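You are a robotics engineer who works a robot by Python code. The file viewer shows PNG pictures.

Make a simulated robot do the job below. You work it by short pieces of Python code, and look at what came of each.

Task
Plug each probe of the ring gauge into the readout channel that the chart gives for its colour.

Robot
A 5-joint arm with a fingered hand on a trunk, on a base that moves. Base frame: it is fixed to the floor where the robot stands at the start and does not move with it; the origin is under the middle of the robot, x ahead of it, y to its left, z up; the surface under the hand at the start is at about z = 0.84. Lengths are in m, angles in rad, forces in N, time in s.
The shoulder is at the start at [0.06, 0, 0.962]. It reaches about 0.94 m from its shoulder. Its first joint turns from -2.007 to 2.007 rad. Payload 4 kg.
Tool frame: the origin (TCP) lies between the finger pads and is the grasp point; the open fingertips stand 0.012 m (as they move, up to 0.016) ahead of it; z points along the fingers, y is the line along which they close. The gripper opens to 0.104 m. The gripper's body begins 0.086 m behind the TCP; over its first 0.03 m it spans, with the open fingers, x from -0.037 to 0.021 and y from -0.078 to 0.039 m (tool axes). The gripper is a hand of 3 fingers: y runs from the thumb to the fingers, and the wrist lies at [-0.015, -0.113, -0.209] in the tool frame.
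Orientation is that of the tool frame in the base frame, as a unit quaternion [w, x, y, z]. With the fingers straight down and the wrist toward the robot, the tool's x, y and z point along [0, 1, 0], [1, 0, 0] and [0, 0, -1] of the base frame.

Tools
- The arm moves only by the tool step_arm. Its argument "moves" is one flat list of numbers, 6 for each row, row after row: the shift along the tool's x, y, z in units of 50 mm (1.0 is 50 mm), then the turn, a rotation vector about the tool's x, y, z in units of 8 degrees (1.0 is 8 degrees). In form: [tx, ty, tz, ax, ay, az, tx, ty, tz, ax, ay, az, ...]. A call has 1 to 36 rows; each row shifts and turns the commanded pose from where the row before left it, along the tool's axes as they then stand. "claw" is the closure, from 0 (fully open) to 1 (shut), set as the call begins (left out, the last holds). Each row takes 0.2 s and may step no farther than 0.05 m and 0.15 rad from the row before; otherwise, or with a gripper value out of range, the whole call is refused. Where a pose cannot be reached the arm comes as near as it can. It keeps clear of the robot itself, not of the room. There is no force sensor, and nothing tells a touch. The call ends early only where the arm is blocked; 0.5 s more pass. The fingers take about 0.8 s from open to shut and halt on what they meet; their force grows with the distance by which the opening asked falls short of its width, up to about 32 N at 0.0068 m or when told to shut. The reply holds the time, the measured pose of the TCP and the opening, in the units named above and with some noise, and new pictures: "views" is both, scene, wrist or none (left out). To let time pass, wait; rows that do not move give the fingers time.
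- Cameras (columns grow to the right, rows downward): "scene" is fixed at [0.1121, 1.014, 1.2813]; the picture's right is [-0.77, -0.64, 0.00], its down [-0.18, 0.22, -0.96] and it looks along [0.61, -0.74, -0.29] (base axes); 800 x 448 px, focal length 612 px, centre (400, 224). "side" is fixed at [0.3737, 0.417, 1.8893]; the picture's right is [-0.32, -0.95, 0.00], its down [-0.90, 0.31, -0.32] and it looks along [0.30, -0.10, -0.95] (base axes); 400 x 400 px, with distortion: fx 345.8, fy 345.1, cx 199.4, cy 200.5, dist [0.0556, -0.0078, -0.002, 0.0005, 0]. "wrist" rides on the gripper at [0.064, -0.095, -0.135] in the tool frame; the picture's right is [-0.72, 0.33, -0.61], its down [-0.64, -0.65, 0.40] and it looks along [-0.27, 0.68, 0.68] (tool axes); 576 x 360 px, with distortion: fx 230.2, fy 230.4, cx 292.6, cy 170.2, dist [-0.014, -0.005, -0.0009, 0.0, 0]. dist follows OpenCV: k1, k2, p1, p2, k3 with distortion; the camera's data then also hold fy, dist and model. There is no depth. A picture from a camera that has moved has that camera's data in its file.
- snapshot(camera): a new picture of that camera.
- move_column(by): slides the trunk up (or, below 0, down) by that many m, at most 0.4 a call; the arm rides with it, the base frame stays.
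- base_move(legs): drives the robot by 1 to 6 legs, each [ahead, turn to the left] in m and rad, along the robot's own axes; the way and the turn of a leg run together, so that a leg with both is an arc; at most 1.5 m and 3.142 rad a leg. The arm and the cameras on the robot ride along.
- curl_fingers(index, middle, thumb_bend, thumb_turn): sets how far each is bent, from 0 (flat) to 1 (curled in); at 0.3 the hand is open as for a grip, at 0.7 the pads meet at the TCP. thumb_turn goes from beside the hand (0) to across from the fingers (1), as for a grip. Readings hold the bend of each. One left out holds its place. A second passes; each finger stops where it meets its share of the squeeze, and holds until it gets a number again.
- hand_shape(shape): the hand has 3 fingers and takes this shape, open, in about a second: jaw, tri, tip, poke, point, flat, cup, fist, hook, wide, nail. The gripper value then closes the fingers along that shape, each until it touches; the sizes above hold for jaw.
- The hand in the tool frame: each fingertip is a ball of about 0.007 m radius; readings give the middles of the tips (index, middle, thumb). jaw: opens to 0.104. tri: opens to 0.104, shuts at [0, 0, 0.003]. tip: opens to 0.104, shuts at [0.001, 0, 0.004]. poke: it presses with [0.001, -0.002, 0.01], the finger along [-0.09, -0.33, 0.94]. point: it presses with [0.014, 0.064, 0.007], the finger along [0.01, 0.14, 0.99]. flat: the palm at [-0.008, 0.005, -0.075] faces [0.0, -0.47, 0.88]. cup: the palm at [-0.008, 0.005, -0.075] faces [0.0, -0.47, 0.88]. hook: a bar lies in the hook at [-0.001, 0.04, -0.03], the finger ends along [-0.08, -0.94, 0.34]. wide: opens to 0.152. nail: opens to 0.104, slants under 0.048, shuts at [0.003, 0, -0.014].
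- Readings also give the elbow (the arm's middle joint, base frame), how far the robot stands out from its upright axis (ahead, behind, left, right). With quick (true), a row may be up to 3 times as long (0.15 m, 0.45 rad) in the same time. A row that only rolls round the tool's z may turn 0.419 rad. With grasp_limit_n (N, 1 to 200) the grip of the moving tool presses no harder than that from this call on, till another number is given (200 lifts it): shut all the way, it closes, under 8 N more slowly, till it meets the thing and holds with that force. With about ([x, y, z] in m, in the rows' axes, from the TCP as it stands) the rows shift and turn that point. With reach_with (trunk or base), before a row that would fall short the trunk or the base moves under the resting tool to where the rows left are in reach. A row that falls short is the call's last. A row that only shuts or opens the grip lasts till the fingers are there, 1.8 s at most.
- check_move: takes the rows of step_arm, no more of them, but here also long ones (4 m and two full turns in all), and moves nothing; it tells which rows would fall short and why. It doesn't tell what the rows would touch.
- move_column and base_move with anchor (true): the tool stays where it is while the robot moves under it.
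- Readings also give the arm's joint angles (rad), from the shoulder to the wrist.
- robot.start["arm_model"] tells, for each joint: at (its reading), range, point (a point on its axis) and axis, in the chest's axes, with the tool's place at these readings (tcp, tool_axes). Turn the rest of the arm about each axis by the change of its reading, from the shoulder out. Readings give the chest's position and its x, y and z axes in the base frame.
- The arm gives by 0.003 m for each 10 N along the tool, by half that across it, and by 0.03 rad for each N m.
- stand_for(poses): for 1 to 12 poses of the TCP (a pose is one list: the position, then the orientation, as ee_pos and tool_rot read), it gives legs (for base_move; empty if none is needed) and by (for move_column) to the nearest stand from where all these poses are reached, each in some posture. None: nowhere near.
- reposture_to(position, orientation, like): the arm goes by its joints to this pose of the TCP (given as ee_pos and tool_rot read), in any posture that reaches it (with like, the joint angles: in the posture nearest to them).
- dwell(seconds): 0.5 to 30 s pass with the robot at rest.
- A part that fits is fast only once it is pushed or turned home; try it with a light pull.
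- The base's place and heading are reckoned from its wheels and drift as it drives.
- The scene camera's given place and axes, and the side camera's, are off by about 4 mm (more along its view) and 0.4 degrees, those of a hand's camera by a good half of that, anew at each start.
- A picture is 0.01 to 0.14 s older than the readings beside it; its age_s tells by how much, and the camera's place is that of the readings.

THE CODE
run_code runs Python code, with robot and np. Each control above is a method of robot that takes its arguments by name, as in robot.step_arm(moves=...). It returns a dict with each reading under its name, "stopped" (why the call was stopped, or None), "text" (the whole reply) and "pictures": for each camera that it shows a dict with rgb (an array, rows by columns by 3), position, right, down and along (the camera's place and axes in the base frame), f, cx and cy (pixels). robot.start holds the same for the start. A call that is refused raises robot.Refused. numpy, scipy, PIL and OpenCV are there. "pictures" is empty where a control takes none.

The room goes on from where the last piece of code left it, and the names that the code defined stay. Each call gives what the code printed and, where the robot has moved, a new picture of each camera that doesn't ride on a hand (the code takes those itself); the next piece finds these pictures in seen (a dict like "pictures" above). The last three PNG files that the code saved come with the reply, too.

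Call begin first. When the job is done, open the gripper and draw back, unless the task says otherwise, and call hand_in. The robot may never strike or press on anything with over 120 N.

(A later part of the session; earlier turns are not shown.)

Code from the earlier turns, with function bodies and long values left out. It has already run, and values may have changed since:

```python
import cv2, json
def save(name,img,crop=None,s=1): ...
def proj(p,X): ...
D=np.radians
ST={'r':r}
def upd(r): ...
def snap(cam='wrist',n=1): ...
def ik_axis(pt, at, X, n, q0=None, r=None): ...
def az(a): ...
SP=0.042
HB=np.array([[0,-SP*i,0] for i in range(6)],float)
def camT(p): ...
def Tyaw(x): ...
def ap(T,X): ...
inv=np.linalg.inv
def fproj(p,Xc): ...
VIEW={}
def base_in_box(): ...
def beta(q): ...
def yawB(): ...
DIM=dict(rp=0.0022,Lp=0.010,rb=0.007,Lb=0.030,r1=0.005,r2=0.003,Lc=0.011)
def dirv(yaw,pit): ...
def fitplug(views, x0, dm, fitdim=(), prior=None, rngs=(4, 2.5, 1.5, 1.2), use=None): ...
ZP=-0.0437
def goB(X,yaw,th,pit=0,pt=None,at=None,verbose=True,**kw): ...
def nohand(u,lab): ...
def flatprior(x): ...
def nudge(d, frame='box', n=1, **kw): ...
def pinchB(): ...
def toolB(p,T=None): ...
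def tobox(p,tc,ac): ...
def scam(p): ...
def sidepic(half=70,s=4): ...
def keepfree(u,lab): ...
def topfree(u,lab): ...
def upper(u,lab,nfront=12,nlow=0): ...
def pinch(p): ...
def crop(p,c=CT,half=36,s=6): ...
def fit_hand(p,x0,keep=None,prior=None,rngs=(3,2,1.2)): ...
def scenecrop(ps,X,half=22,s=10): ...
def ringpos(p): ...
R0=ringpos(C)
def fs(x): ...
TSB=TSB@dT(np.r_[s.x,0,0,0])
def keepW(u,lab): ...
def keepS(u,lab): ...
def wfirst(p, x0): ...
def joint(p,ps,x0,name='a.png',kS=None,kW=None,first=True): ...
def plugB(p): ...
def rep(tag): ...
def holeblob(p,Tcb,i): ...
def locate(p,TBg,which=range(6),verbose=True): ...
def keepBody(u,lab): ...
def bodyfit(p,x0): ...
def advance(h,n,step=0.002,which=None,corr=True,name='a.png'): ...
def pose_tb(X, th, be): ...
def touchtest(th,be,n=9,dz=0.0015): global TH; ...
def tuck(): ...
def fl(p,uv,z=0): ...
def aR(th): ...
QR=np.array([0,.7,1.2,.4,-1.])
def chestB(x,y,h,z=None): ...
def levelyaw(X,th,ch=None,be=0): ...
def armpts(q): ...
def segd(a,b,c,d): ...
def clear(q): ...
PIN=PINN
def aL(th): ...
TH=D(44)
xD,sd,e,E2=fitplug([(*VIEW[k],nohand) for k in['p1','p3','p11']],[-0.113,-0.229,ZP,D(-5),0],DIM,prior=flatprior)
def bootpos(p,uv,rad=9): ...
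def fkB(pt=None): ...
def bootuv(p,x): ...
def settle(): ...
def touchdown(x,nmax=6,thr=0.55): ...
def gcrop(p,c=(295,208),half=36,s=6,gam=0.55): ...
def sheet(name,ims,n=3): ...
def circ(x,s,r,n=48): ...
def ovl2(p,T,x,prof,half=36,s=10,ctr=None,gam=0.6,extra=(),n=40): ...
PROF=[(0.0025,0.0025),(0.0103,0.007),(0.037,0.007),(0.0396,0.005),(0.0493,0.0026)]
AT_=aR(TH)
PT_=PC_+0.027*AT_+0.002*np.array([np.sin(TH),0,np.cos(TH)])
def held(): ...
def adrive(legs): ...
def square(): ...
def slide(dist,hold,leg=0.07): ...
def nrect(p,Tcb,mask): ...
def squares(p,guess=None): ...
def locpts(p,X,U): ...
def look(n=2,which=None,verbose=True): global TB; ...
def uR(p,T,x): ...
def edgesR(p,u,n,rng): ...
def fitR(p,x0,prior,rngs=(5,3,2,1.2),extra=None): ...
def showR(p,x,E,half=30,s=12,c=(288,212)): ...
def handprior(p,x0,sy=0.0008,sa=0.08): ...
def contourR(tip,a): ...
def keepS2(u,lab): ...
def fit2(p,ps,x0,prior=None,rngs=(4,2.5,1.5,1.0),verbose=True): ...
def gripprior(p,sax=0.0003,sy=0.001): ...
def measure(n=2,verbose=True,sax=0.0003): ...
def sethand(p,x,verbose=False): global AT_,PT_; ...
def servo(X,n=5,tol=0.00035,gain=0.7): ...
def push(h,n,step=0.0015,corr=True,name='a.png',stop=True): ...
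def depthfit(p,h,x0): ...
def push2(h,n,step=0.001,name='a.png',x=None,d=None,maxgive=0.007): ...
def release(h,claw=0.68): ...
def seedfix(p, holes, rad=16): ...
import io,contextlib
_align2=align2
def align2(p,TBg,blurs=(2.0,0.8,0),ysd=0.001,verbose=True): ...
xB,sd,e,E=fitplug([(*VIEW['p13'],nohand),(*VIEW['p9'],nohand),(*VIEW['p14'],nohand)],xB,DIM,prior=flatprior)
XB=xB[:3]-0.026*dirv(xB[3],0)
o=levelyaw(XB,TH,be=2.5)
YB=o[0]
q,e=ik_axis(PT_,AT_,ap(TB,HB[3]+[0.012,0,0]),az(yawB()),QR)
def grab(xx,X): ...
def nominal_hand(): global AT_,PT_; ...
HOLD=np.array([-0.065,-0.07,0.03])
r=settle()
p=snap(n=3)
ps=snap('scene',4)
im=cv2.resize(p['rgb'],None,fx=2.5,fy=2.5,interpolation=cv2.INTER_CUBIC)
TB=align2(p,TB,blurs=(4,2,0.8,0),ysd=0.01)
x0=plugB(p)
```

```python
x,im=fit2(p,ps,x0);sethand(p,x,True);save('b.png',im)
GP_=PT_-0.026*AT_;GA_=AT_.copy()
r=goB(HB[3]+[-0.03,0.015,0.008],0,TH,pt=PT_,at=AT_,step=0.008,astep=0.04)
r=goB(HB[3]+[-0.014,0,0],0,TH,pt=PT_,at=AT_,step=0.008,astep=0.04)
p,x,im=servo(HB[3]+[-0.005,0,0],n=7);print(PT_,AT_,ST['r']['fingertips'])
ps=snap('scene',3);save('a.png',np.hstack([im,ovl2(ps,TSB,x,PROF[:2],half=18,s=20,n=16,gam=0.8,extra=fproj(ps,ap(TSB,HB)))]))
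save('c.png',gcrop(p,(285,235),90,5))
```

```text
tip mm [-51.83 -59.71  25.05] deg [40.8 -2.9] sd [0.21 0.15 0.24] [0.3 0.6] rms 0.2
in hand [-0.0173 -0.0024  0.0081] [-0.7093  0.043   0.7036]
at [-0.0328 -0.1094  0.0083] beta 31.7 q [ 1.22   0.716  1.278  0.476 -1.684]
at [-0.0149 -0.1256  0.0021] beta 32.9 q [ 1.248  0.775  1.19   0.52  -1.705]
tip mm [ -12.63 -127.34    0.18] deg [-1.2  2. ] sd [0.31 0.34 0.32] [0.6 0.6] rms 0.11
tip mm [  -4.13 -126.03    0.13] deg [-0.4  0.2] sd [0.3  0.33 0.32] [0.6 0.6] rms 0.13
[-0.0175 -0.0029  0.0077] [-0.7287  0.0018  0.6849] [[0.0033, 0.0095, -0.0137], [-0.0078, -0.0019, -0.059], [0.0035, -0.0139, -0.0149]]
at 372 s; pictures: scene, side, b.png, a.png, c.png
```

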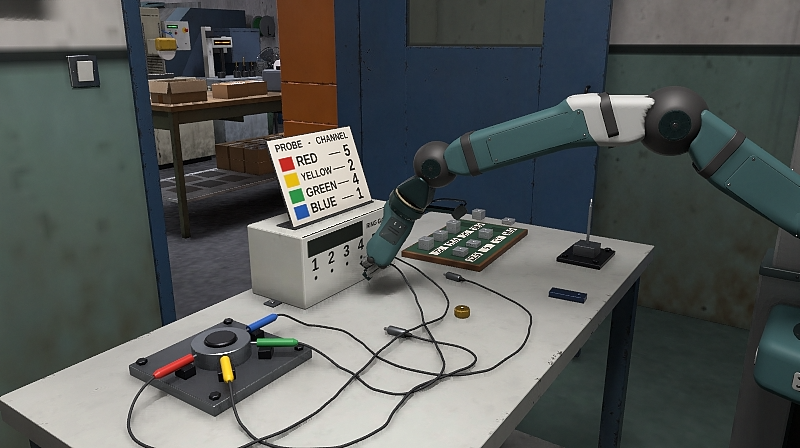

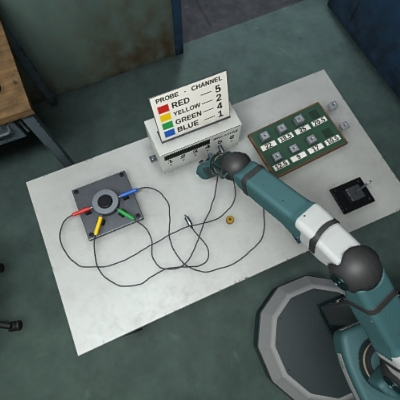

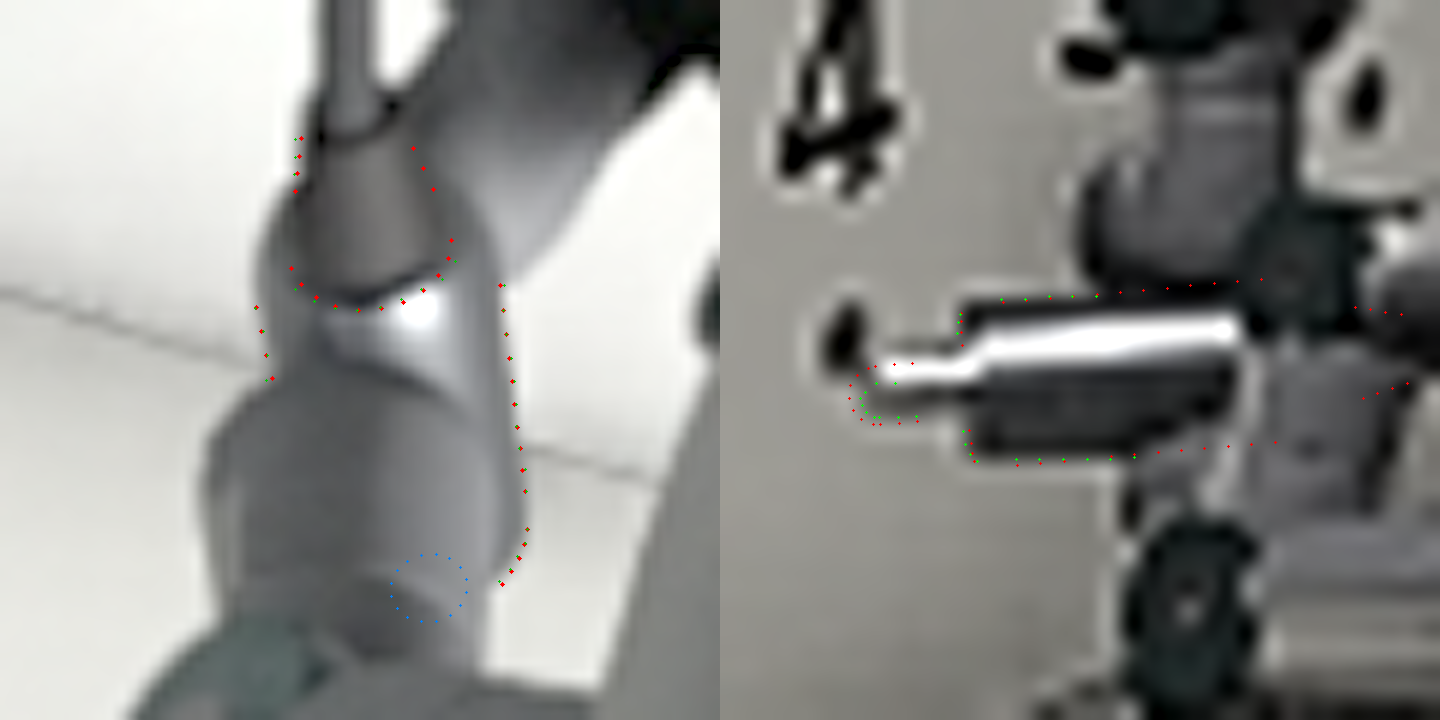

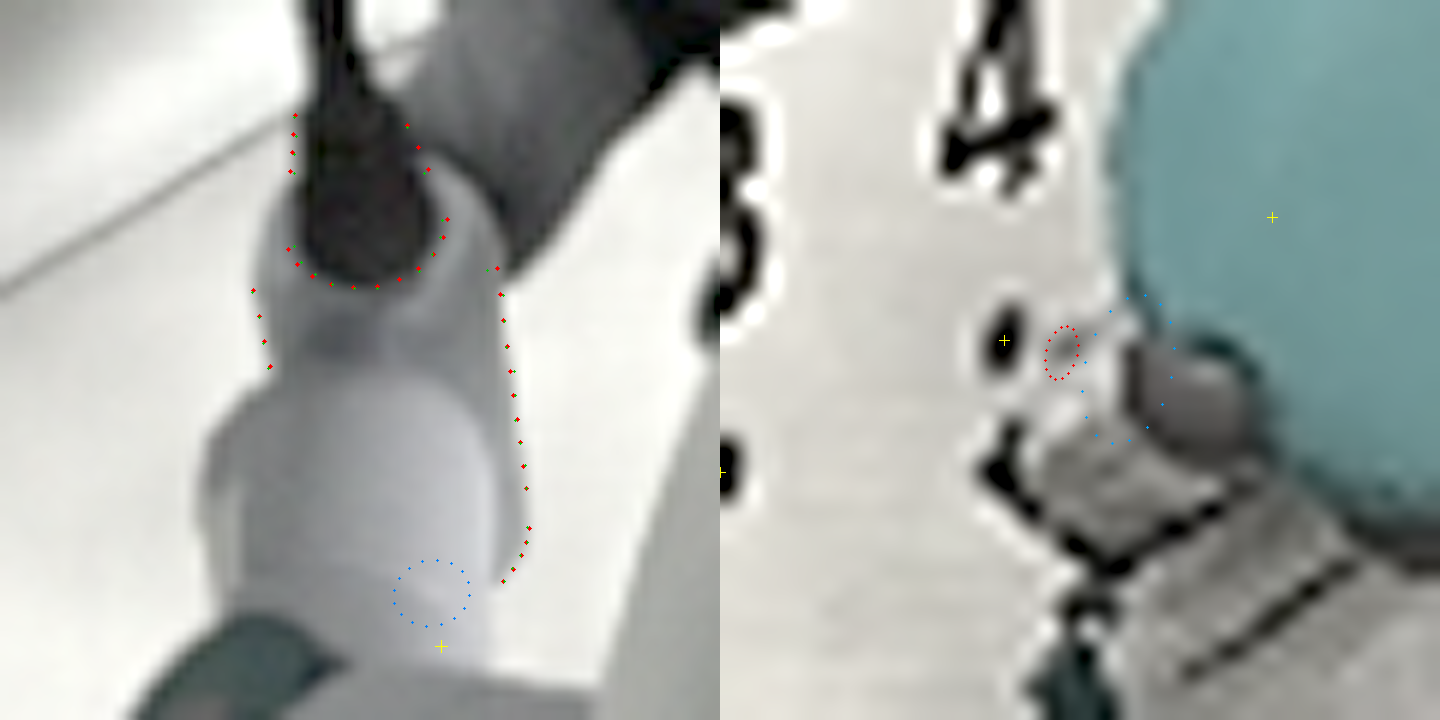

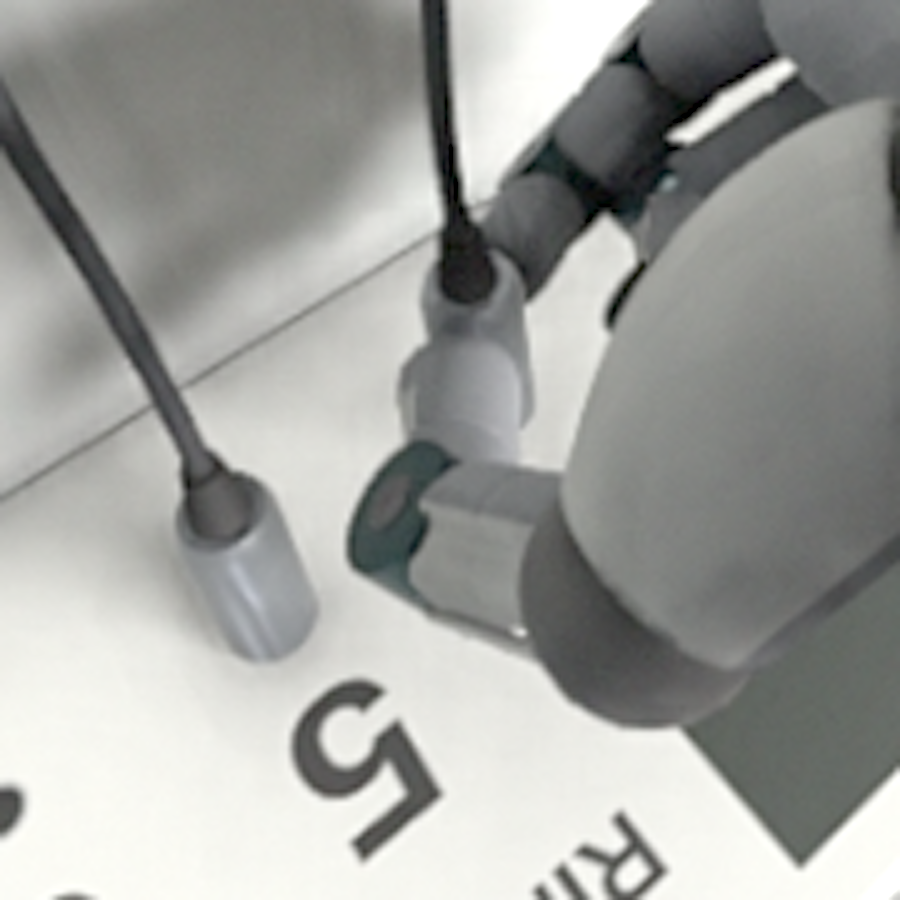

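```python
p,x=push(3,7,step=0.0014)
```

```text
hand [-1.5 -0.4  0.1] seen [-1.5 -0.5  0.2] [-0.7  0.5] dev 0.3 boot [287.9 197.2] [0.0033, 0.0095, -0.0137] [0.0035, -0.0139, -0.0149]
hand [-1.5 -0.4  0.1] seen [-1.5 -0.4  0.2] [-0.7  0.4] dev 0.2 boot [287.9 197.3] [0.0033, 0.0095, -0.0137] [0.0035, -0.0139, -0.0149]
hand [ 0.2  0.8 -0.1] seen [0.2 0.7 0. ] [-0.7  0.5] dev 0.3 boot [287.9 197.3] [0.0033, 0.0095, -0.0137] [0.0035, -0.0139, -0.0149]
hand [ 1.6  0.4 -0.2] seen [ 1.6 -0.1 -0.2] [-1.3  0.3] dev 0.9 boot [288.  197.3] [0.0033, 0.0095, -0.0137] [0.0035, -0.0139, -0.0149]
hand [ 2.4  0.8 -0.3] seen [ 2.4 -0.2 -0.3] [-2.4  0.4] dev 1.9 boot [288.3 197. ] [0.0033, 0.0095, -0.0137] [0.0035, -0.0139, -0.0149]
hand [ 4.   0.1 -0.3] seen [ 4.   0.1 -0.5] [-0.4  0.1] dev 0.1 boot [287.6 197.4] [0.0033, 0.0095, -0.0137] [0.0035, -0.0139, -0.0149]
hand [ 4.3  0.2 -0.3] seen [ 4.3  0.1 -0.5] [-0.5  0.3] dev 0.1 boot [287.3 197.3] [0.0038, 0.0092, -0.0141] [0.0035, -0.0139, -0.0149]
at 379 s; pictures: scene, side, a.png
```

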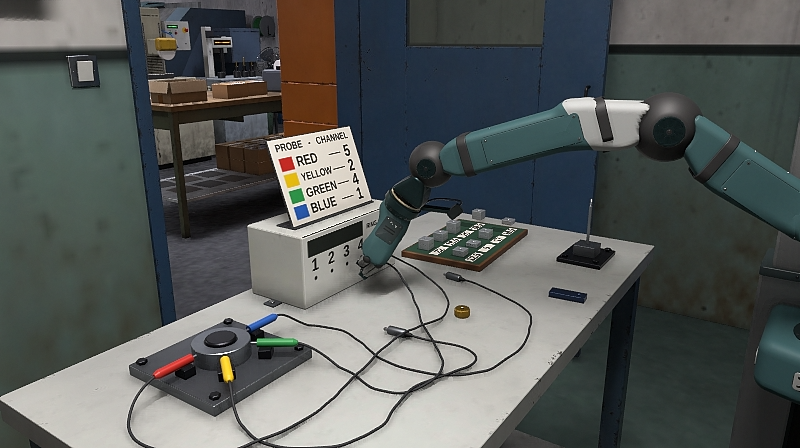

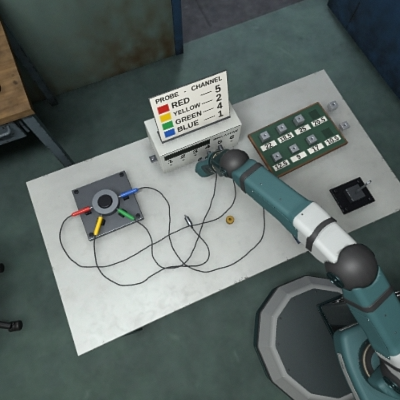

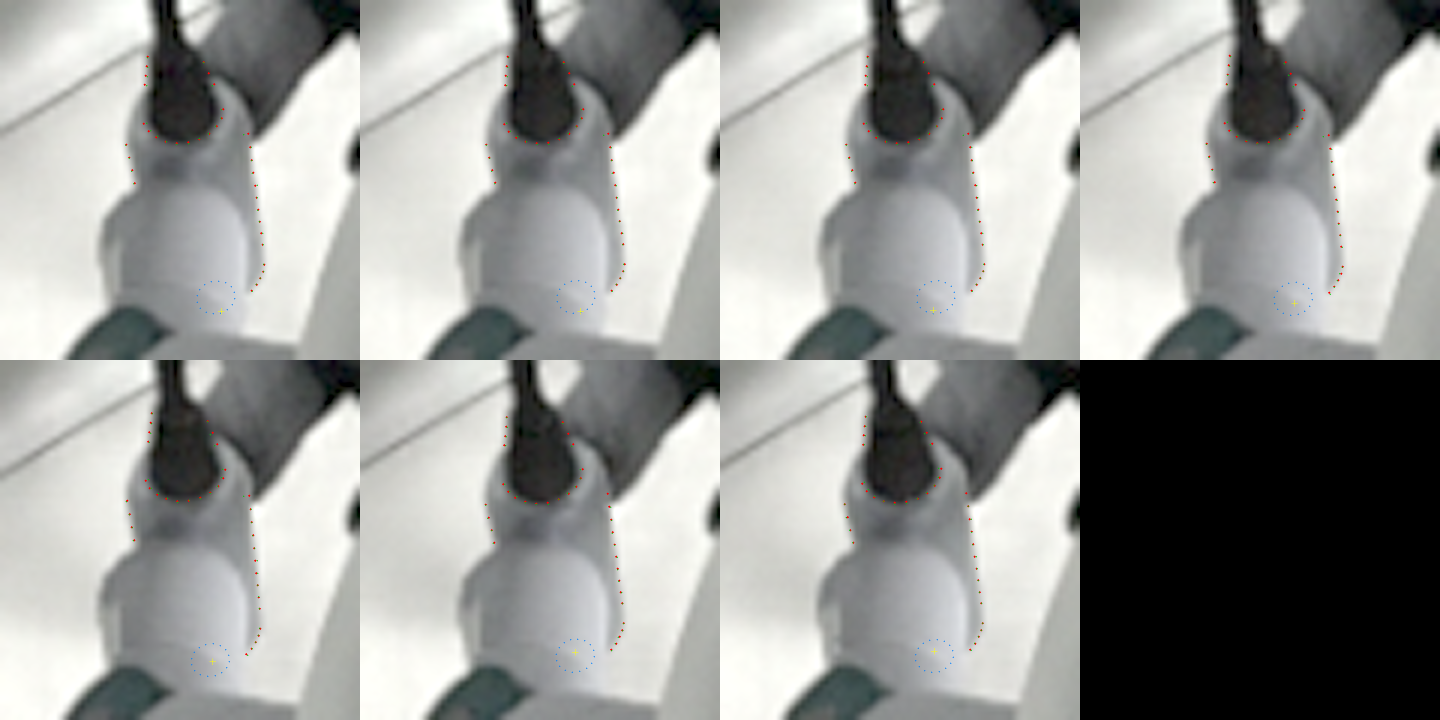

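```python
p,x=push2(3,8,step=0.0012,x=x,maxgive=0.005)
```

```text
hand [ 4.3  0.2 -0.3] fk [ 5.9 -0.7 -0.4] depth [ 3.2 -0.1 -0. ] [-0.1 -0.1] boot [287.4 197.2] [0.0038, 0.0092, -0.0141] [0.0035, -0.0139, -0.0149]
hand [ 5.6  0.4 -0.2] fk [ 7.6 -0.9 -0.4] depth [ 4.4 -0.1 -0. ] [-0.5 -0.3] boot [287.4 197.2] [0.0038, 0.0092, -0.0141] [0.0035, -0.0139, -0.0149]
hand [ 6.4  0.5 -0.1] fk [7.8 0.  0.2] depth [ 4.5 -0.1 -0.1] [-0.6 -1. ] boot [287.7 196.9] [0.0038, 0.0092, -0.0141] [0.0035, -0.0139, -0.0149]
hand [8.1 0.4 0. ] fk [7.6 2.7 0.5] depth [ 6.2 -0.1 -0. ] [-0.9 -0.4] boot [287.8 196.2] [0.0045, 0.0097, -0.0139] [0.0022, -0.0135, -0.0152]
hand [ 8.3  0.6 -0.1] fk [7.8 2.8 1.5] depth [ 6.2 -0.1 -0. ] [-1.3 -0.1] boot [287.8 195.9] [0.0045, 0.0097, -0.0139] [0.0022, -0.0135, -0.0152]
hand [ 8.4  0.4 -0.3] fk [8.1 1.5 0.5] depth [ 5.9 -0.1 -0. ] [-0.7 -0.3] boot [287.7 196.2] [0.0037, 0.009, -0.0152] [0.0022, -0.0135, -0.0152]
hand [ 8.9  0.9 -0.2] fk [8.4 2.8 3.5] depth [ 6.2 -0.1 -0. ] [-1.9 -0.3] boot [287.9 195.4] [0.0037, 0.009, -0.0152] [0.0042, -0.014, -0.0154]
hand [10.9  0.5  0.1] fk [9.8 1.7 0.7] depth [ 7.6 -0.1 -0.1] [-1.4 -1.2] boot [288.4 195.3] [0.0037, 0.009, -0.0152] [0.0044, -0.0134, -0.0154]
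hand [12.   0.5  0.2] fk [11.1  1.   1.9] depth [ 8.6 -0.1 -0.1] [-1.4 -1.7] boot [288.5 195.3] [0.0037, 0.009, -0.0152] [0.0044, -0.0134, -0.0154]
at 387 s; pictures: scene, side, a.png
```

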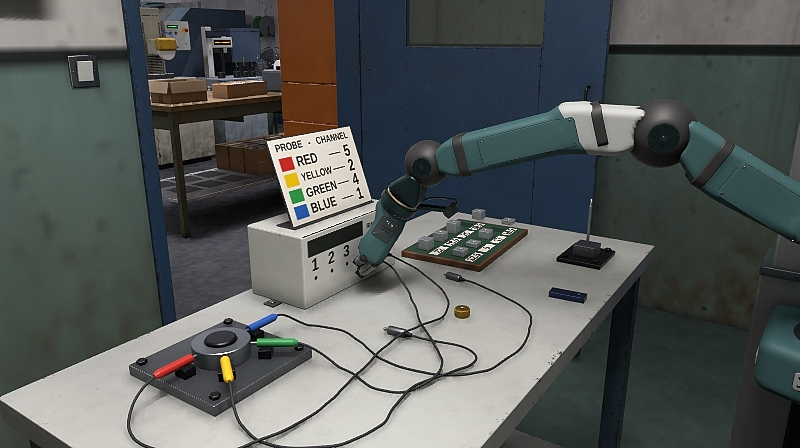

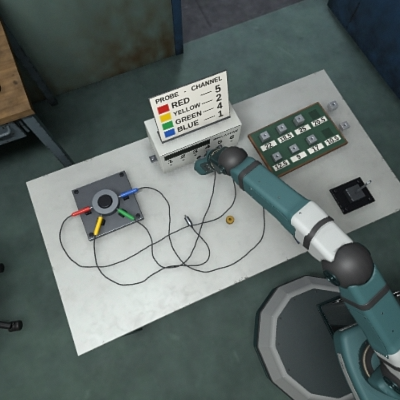

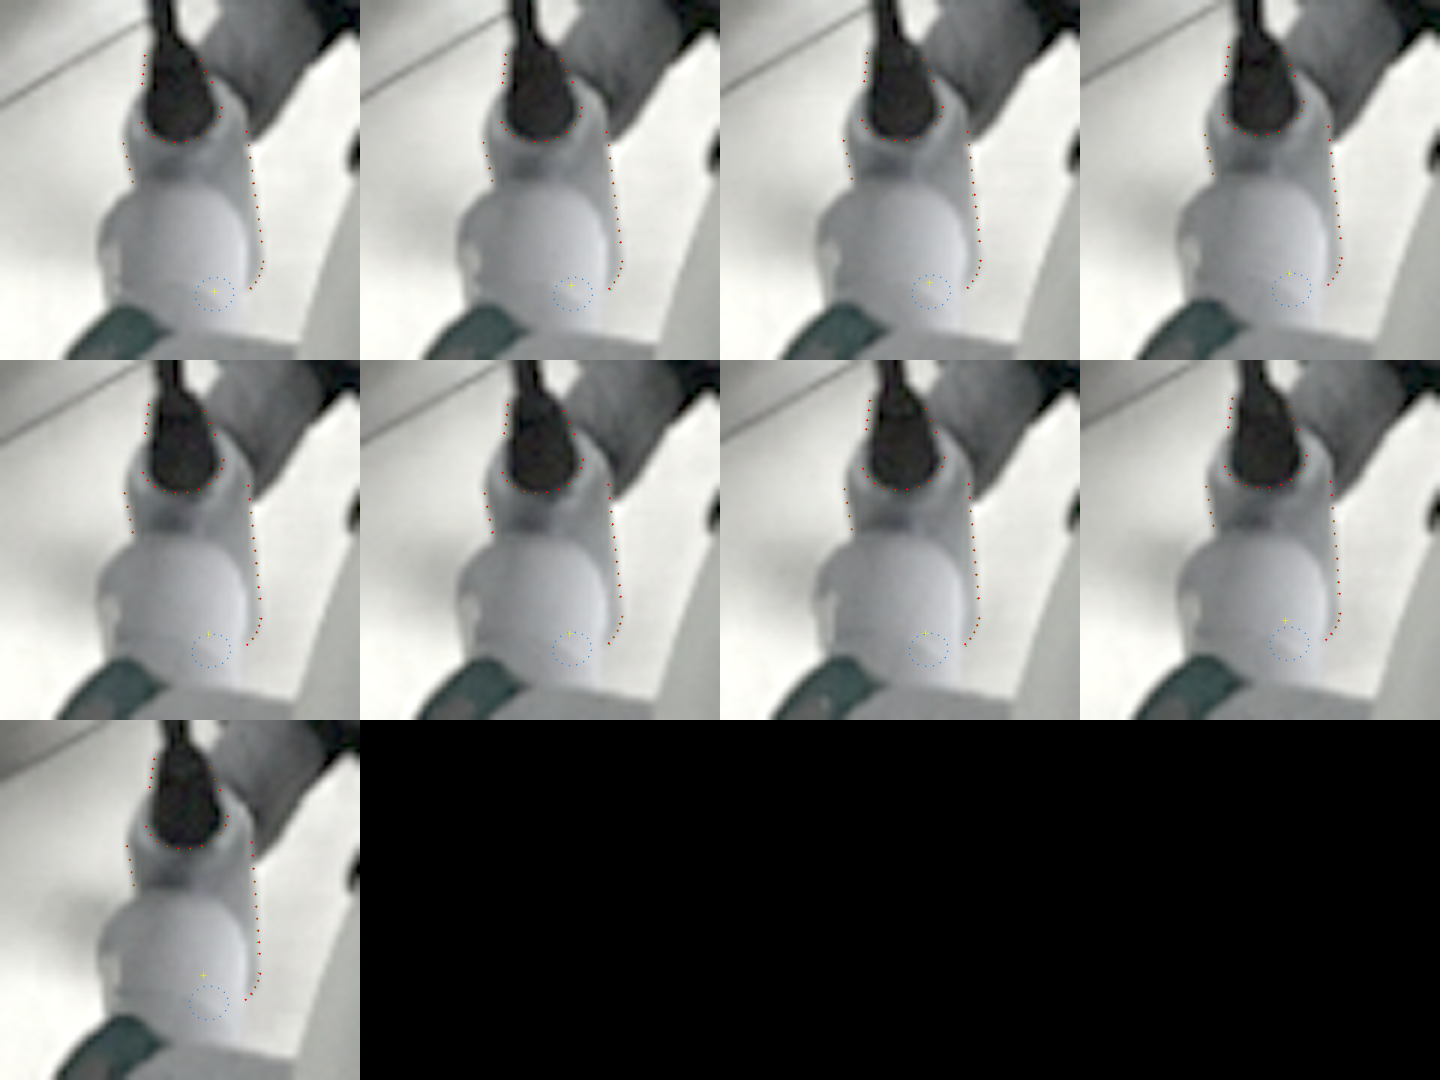

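```python
p,x=push2(3,3,step=0.001,x=x,maxgive=0.0055)
```

```text
hand [12.   0.5  0.2] fk [11.1  1.   1.9] depth [ 8.7 -0.1 -0. ] [-1.5 -1.6] boot [288.5 195.2] [0.0037, 0.009, -0.0152] [0.0044, -0.0134, -0.0154]
hand [13.2  0.6 -0.1] fk [12.3  1.2  0.4] depth [ 9.6 -0.2 -0.1] [-1.7 -1.3] boot [288.6 195. ] [0.0037, 0.009, -0.0152] [0.0044, -0.0134, -0.0154]
hand [13.6  0.6  0.1] fk [13.2  1.8  2. ] depth [ 9.7 -0.3 -0.1] [-1.8 -1.7] boot [288.6 195.2] [0.0037, 0.009, -0.0152] [0.0044, -0.0134, -0.0154]
hand [14.4  0.3  0.7] fk [13.   1.9  1.8] depth [11. -0. -0.] [-0.8 -1. ] boot [287.5 194.4] [0.0037, 0.009, -0.0152] [0.0044, -0.0134, -0.0154]
at 391 s; pictures: scene, side, a.png
```

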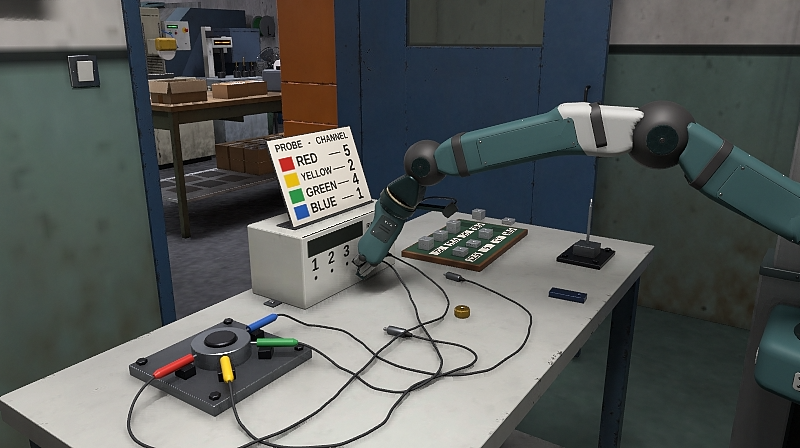

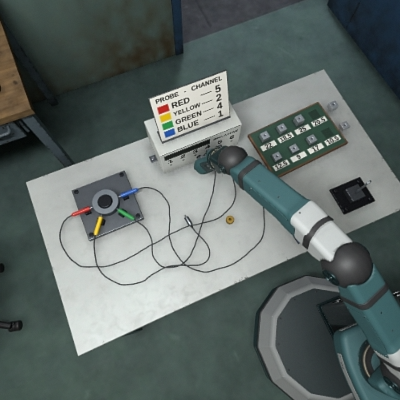

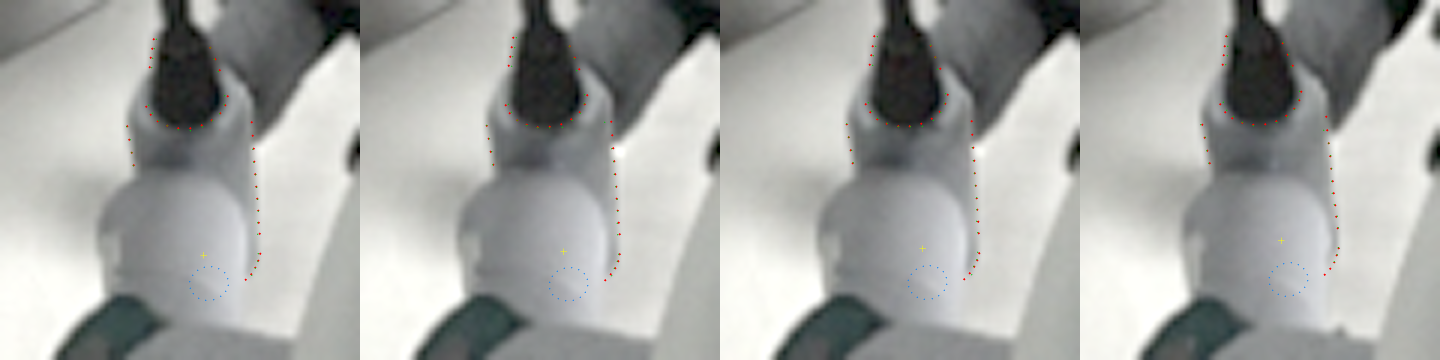

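```python
import inspect
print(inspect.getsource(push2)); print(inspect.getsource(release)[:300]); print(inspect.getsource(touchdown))
print(x, PT_, AT_)
p,x=push2(3,1,step=0.001,x=x,maxgive=0.006)
```

```text
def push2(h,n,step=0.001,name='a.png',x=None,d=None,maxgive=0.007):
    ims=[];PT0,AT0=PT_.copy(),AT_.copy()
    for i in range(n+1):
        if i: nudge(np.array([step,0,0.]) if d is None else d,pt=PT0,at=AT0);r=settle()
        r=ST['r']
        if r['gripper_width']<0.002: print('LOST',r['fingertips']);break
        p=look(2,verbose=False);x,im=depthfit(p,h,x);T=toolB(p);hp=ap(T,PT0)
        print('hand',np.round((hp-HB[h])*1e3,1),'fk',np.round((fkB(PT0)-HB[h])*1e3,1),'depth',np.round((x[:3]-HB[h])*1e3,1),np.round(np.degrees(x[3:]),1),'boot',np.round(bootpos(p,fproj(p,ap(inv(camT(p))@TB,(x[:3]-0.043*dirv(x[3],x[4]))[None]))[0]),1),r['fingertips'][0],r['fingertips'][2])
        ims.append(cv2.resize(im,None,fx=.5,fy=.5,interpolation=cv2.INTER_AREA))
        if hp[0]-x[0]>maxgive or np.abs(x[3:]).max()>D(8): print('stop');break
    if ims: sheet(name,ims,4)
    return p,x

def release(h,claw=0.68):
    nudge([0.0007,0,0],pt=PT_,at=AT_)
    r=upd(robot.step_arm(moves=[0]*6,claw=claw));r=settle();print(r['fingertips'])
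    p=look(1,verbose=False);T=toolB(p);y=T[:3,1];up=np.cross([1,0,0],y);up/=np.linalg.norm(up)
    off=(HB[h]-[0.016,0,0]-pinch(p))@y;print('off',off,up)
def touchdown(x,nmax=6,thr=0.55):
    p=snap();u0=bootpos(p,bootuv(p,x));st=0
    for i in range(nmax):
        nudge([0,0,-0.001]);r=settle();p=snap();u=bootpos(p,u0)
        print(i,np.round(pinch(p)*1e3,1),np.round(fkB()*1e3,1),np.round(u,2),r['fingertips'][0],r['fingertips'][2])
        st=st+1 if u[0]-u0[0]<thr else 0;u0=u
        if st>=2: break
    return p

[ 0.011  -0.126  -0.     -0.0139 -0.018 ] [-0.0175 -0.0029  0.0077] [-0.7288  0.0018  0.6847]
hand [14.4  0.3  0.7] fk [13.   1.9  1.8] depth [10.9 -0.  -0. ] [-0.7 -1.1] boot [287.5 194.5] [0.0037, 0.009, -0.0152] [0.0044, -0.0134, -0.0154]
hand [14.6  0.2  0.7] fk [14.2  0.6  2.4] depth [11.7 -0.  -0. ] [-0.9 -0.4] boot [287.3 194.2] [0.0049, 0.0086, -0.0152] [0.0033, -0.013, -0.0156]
at 391 s; pictures: scene, side, a.png
```

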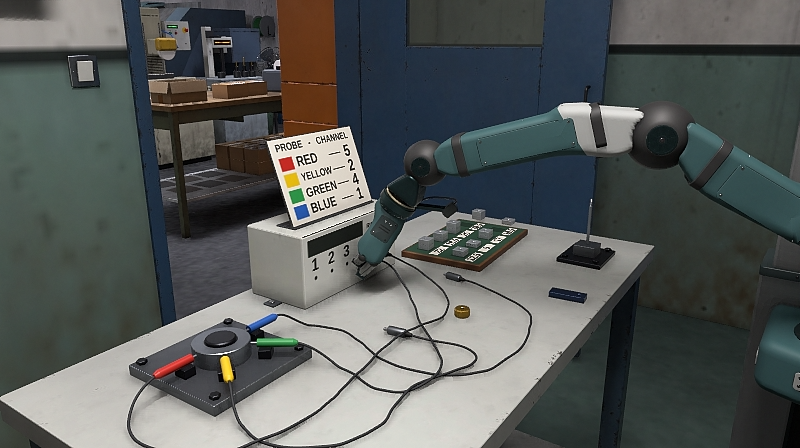

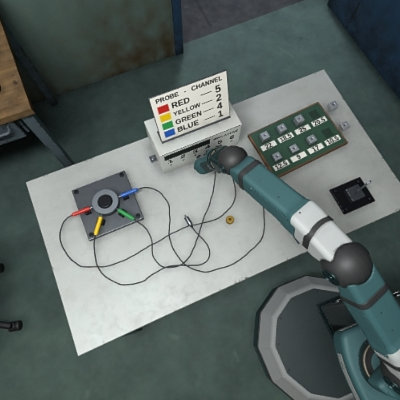

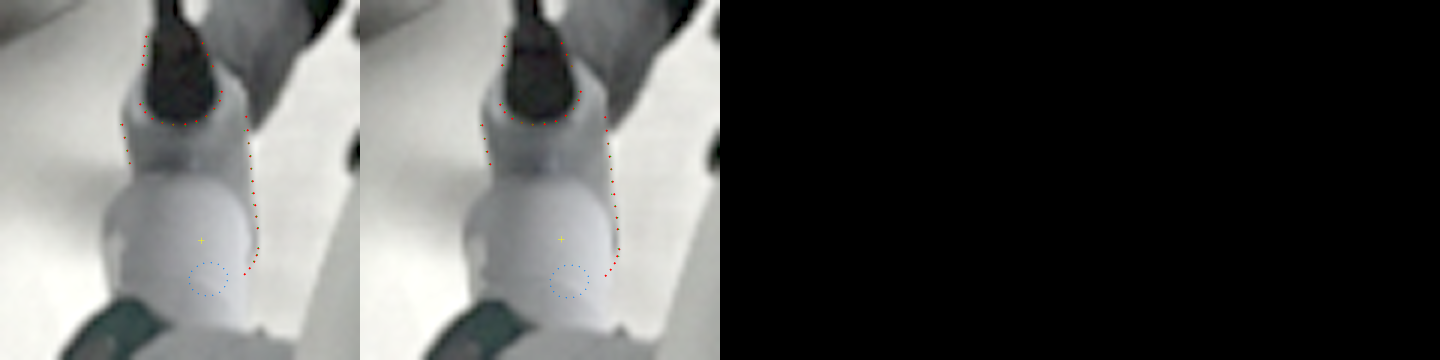

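```python
p,x=push2(3,6,step=-0.0011,x=x)
```

```text
hand [14.6  0.2  0.7] fk [14.2  0.6  2.4] depth [11.8 -0.  -0. ] [-0.9 -0.3] boot [287.3 194.2] [0.0049, 0.0086, -0.0152] [0.0033, -0.013, -0.0156]
hand [14.5  0.2  0.7] fk [14.   0.2  1.6] depth [11.4 -0.   0. ] [-0.9 -0.4] boot [287.4 194.2] [0.0049, 0.0086, -0.0152] [0.0033, -0.013, -0.0156]
hand [13.6  0.1 -0.3] fk [14.1  1.5  1.6] depth [11.3 -0.  -0. ] [-1.3  1. ] boot [288.2 194.5] [0.0024, 0.0094, -0.0141] [0.0006, -0.0139, -0.0148]
hand [13.5  0.1 -0.3] fk [13.6  2.6  1.1] depth [11.2 -0.  -0. ] [-1.   0.7] boot [288.1 194.8] [0.0024, 0.0094, -0.0141] [0.0006, -0.0139, -0.0148]
hand [13.4  0.  -0.2] fk [13.5  2.7  0.4] depth [11.1 -0.  -0. ] [-1.   0.6] boot [288.1 194.9] [0.0024, 0.0094, -0.0141] [0.0006, -0.0139, -0.0148]
hand [12.9  0.3 -0.1] fk [12.3  2.5  1.4] depth [10.8 -0.1 -0.1] [-1.   0.5] boot [287.5 195.3] [0.0048, 0.0096, -0.0142] [0.0026, -0.0126, -0.0143]
hand [12.1  0.2 -0.2] fk [12.6  2.2 -0.6] depth [11.1 -0.1 -0.1] [-1.   1.1] boot [287.7 196. ] [0.0029, 0.0103, -0.0148] [0.0014, -0.0144, -0.0147]
at 397 s; pictures: scene, side, a.png
```

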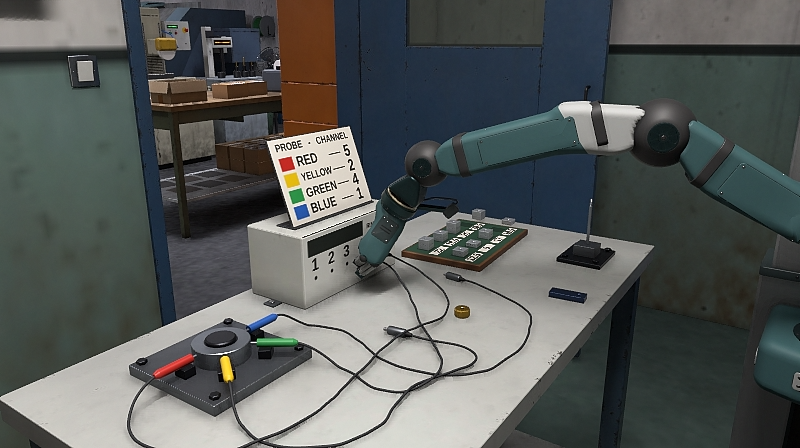

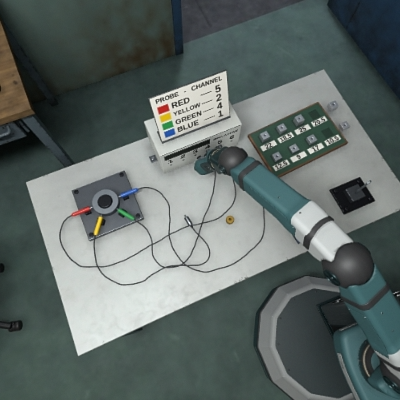

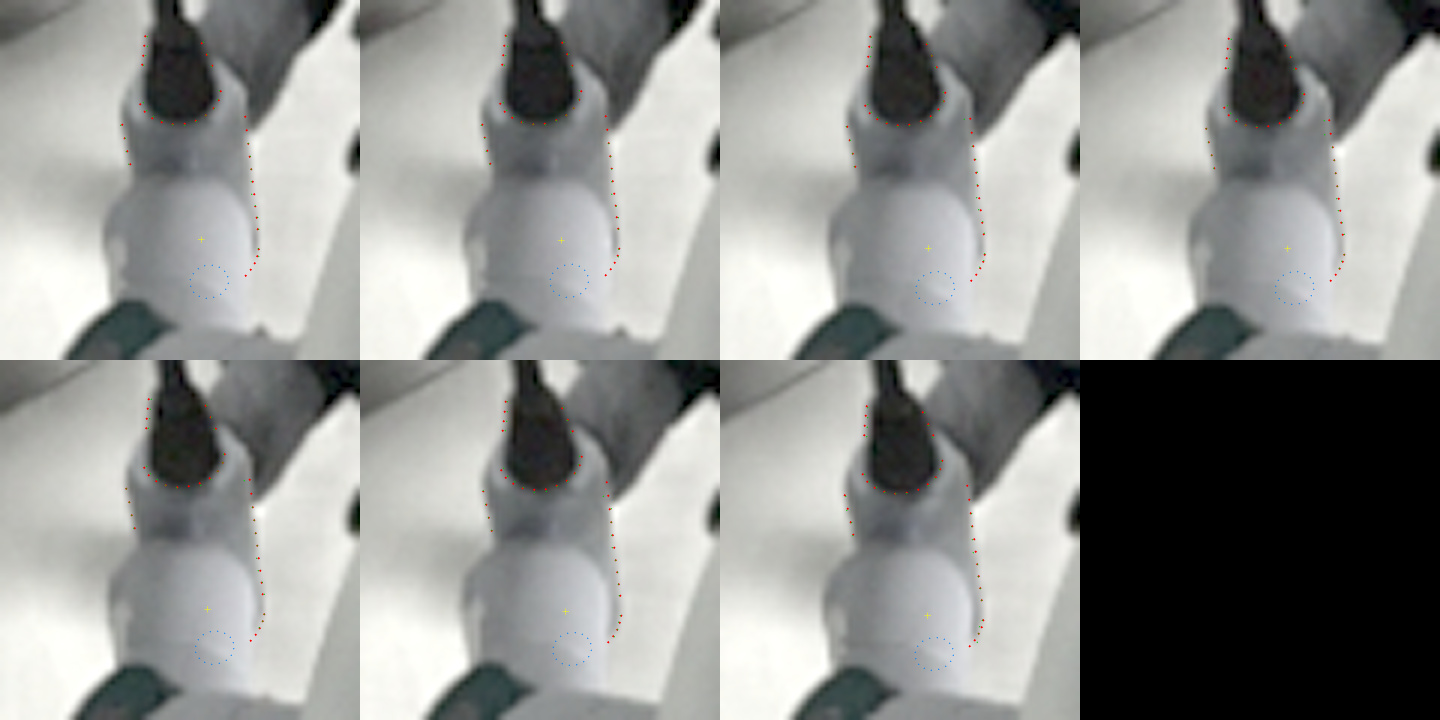

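```python
p,x=push2(3,2,step=-0.001,x=x)
```

```text
hand [12.1  0.2 -0.2] fk [12.6  2.2 -0.6] depth [11.1 -0.1 -0.1] [-1.   1.1] boot [287.7 196. ] [0.0029, 0.0103, -0.0148] [0.0014, -0.0144, -0.0147]
hand [11.6  0.2 -0.6] fk [12.6  1.9  1.2] depth [10.9 -0.1 -0.1] [-0.9  1.5] boot [287.5 196.4] [0.0029, 0.0103, -0.0148] [0.0014, -0.0144, -0.0147]
hand [11.9 -0.1 -0.1] fk [12.9  1.2  0.5] depth [10.7 -0.   0. ] [1.7 1.8] boot [285.  196.2] [0.0068, 0.009, -0.0128] [0.0014, -0.0144, -0.0147]
at 399 s; pictures: scene, side, a.png
```

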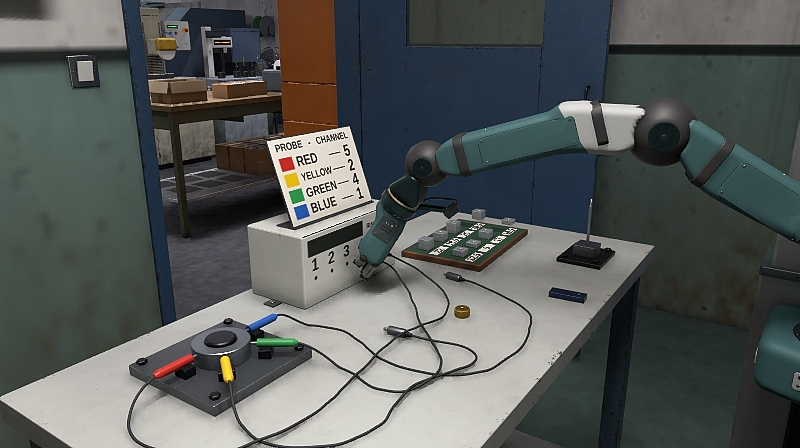

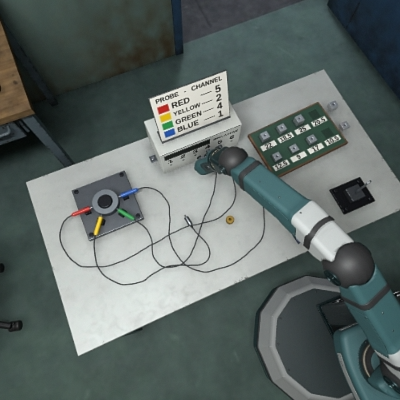

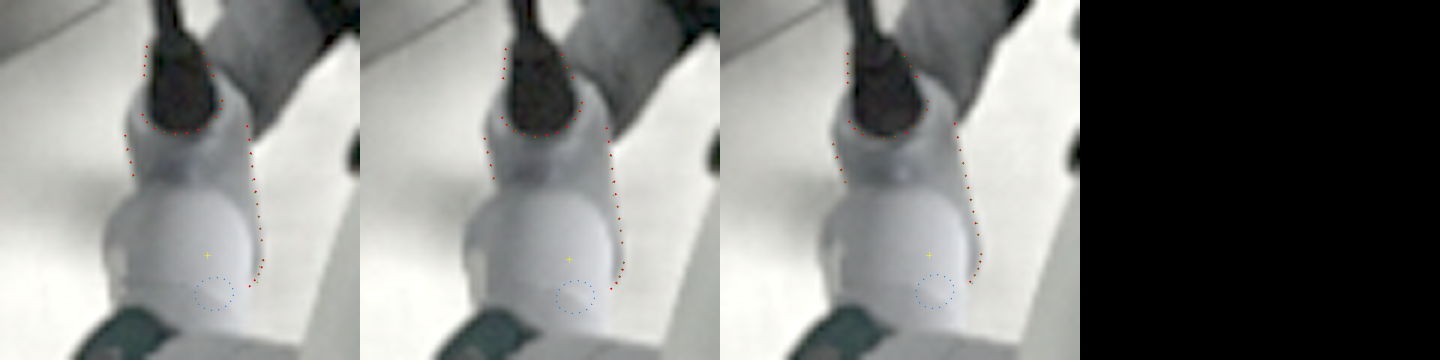

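```python
im=release(3,claw=0.70)
p=snap(n=2);ps=snap('scene',4)
a=ovl2(ps,TSB,np.r_[HB[3]+[0.0103,0,0],0,0],PROF[1:],half=24,s=15,n=16)
c=np.round(fproj(ps,ap(TSB,(HB[3]+[-0.015,-0.02,0])[None]))[0]).astype(int)
b=gcrop(ps,c,24,15,0.6)
save('a.png',np.hstack([a,b]));save('b.png',cv2.resize(p['rgb'],None,fx=2,fy=2,interpolation=cv2.INTER_CUBIC));save('c.png',im)
print(ringpos(ps),R0)
```

```text
[[0.0011, 0.0223, -0.0143], [-0.0091, -0.004, -0.0468], [0.0025, -0.0244, -0.0148]]
off -0.003945604026958166 [-0.      0.5701  0.8216]
(array([-0.2269, -0.1023, -0.0437]), (np.float64(461.9741935483871), np.float64(311.6709677419355)), 155) (array([-0.2554, -0.0996, -0.0437]), (np.float64(476.6829268292683), np.float64(316.7012195121951)), 164)
at 404 s; pictures: scene, side, a.png, b.png, c.png
```

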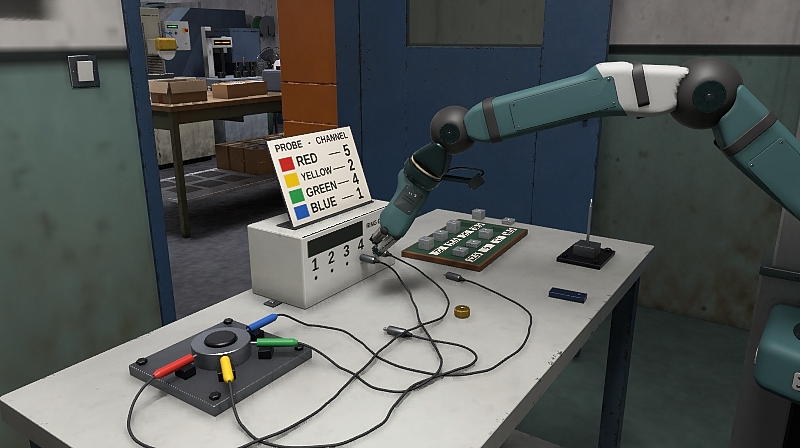

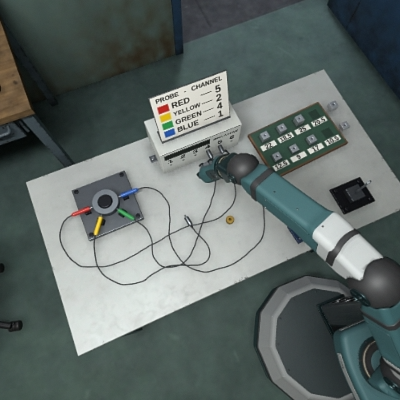

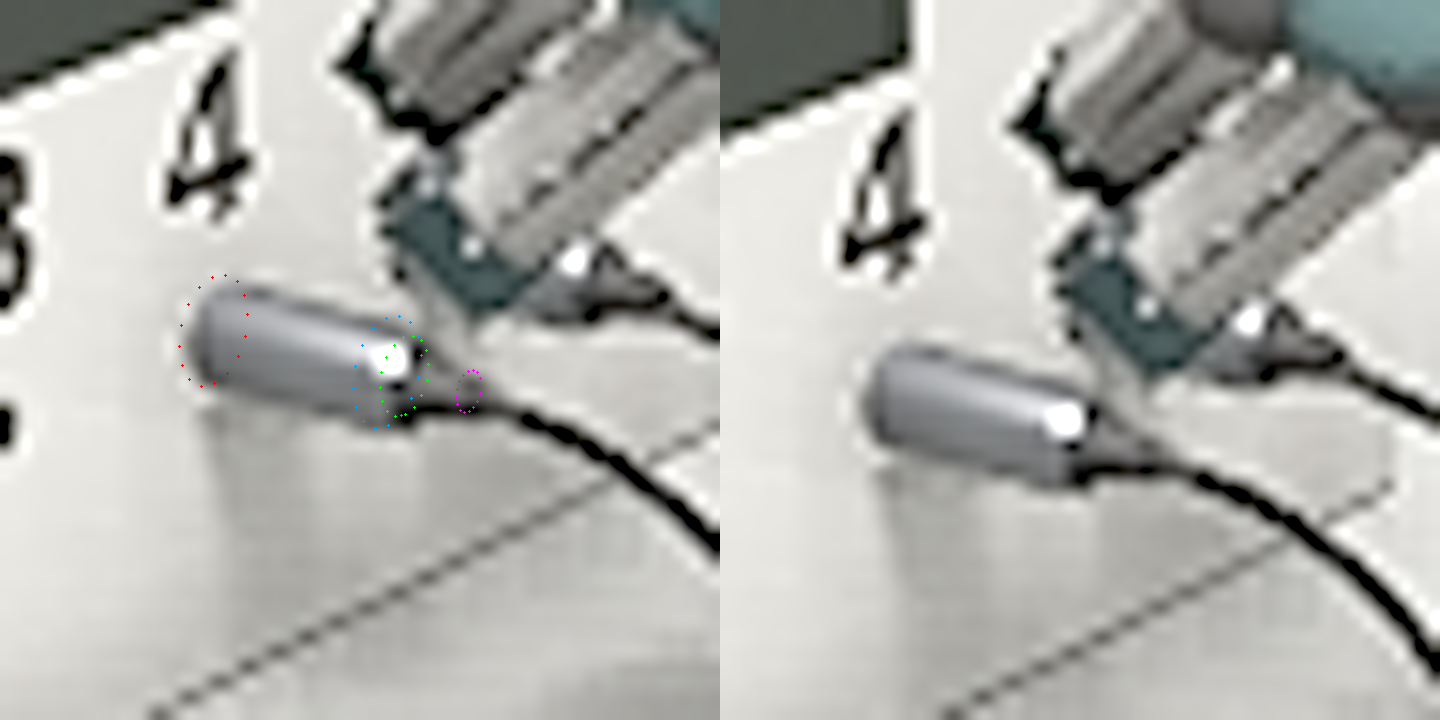

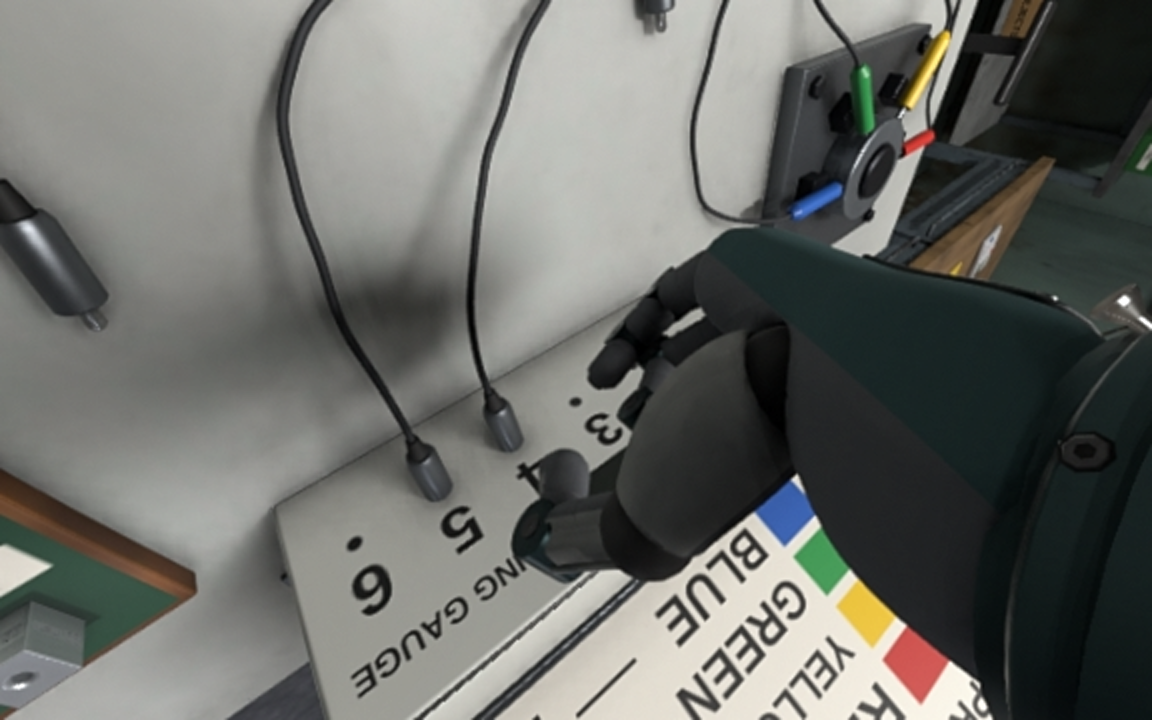

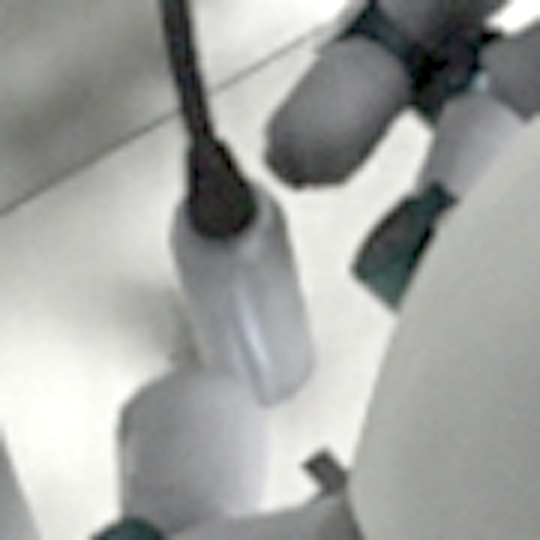

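```python
print(xA if 'xA' in globals() else None, xD, HOLD, base_in_box())
nudge([-0.04,0,0.02],n=4,pt=PT_,at=AT_)
for yw in (-20,-10,0):
    q,e=ik_axis(PIN,aL(TH),ap(TB,np.array([-0.18,0.0,0.06])),TB[:3,:3]@dirv(D(yw),0),None);print(yw,e,beta(q),q,clear(q))
Y=levelyaw(np.array([-0.183,0.019,ZP]),TH,be=2.5);print(np.degrees(Y[0]),Y[1],Y[2],clear(Y[2]))
ps=snap('scene',4)
c=np.round(fproj(ps,ap(TSB,(HB[3]+[-0.015,-0.02,0])[None]))[0]).astype(int)
a=ovl2(ps,TSB,np.r_[HB[4]+[0.0103,0,0],0,0],PROF[1:],half=24,s=15,n=16)
b=ovl2(ps,TSB,np.r_[HB[3]+[0.0103,0,0],0,0],PROF[1:],half=24,s=15,n=16)
save('a.png',np.hstack([a,b]))
```

```text
None [-0.1158 -0.2331 -0.0429 -0.1259 -0.0324] [-0.065 -0.07   0.03 ] [-0.753  -0.3626  1.5379]
-20 1.4438019521167966e-05 -3.4962862530960277 [ 1.0316  0.377   1.7889 -0.0288 -0.9647] {'rod': np.float64(0.423), 'rodcam': np.float64(0.43), 'cam': array([-0.333, -0.048,  0.098]), 'wrist': array([-0.337, -0.073,  0.205])}
-10 1.5124203365024513e-05 12.942905641337441 [ 1.0204  0.4201  1.6347  0.2838 -1.2264] {'rod': np.float64(0.439), 'rodcam': np.float64(0.419), 'cam': array([-0.32 , -0.059,  0.124]), 'wrist': array([-0.314, -0.054,  0.234])}
0 1.5349809979414708e-05 23.690718553586642 [ 1.0123  0.4519  1.5524  0.4418 -1.4529] {'rod': np.float64(0.446), 'rodcam': np.float64(0.41), 'cam': array([-0.308, -0.069,  0.138]), 'wrist': array([-0.302, -0.043,  0.245])}
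-14.999999999999932 3.192605530434713 [ 0.9997  0.5687  1.7803 -0.126  -1.0613] {'rod': np.float64(0.416), 'rodcam': np.float64(0.438), 'cam': array([-0.33 , -0.037,  0.005]), 'wrist': array([-0.328, -0.051,  0.114])}
at 406 s; pictures: scene, side, a.png
```

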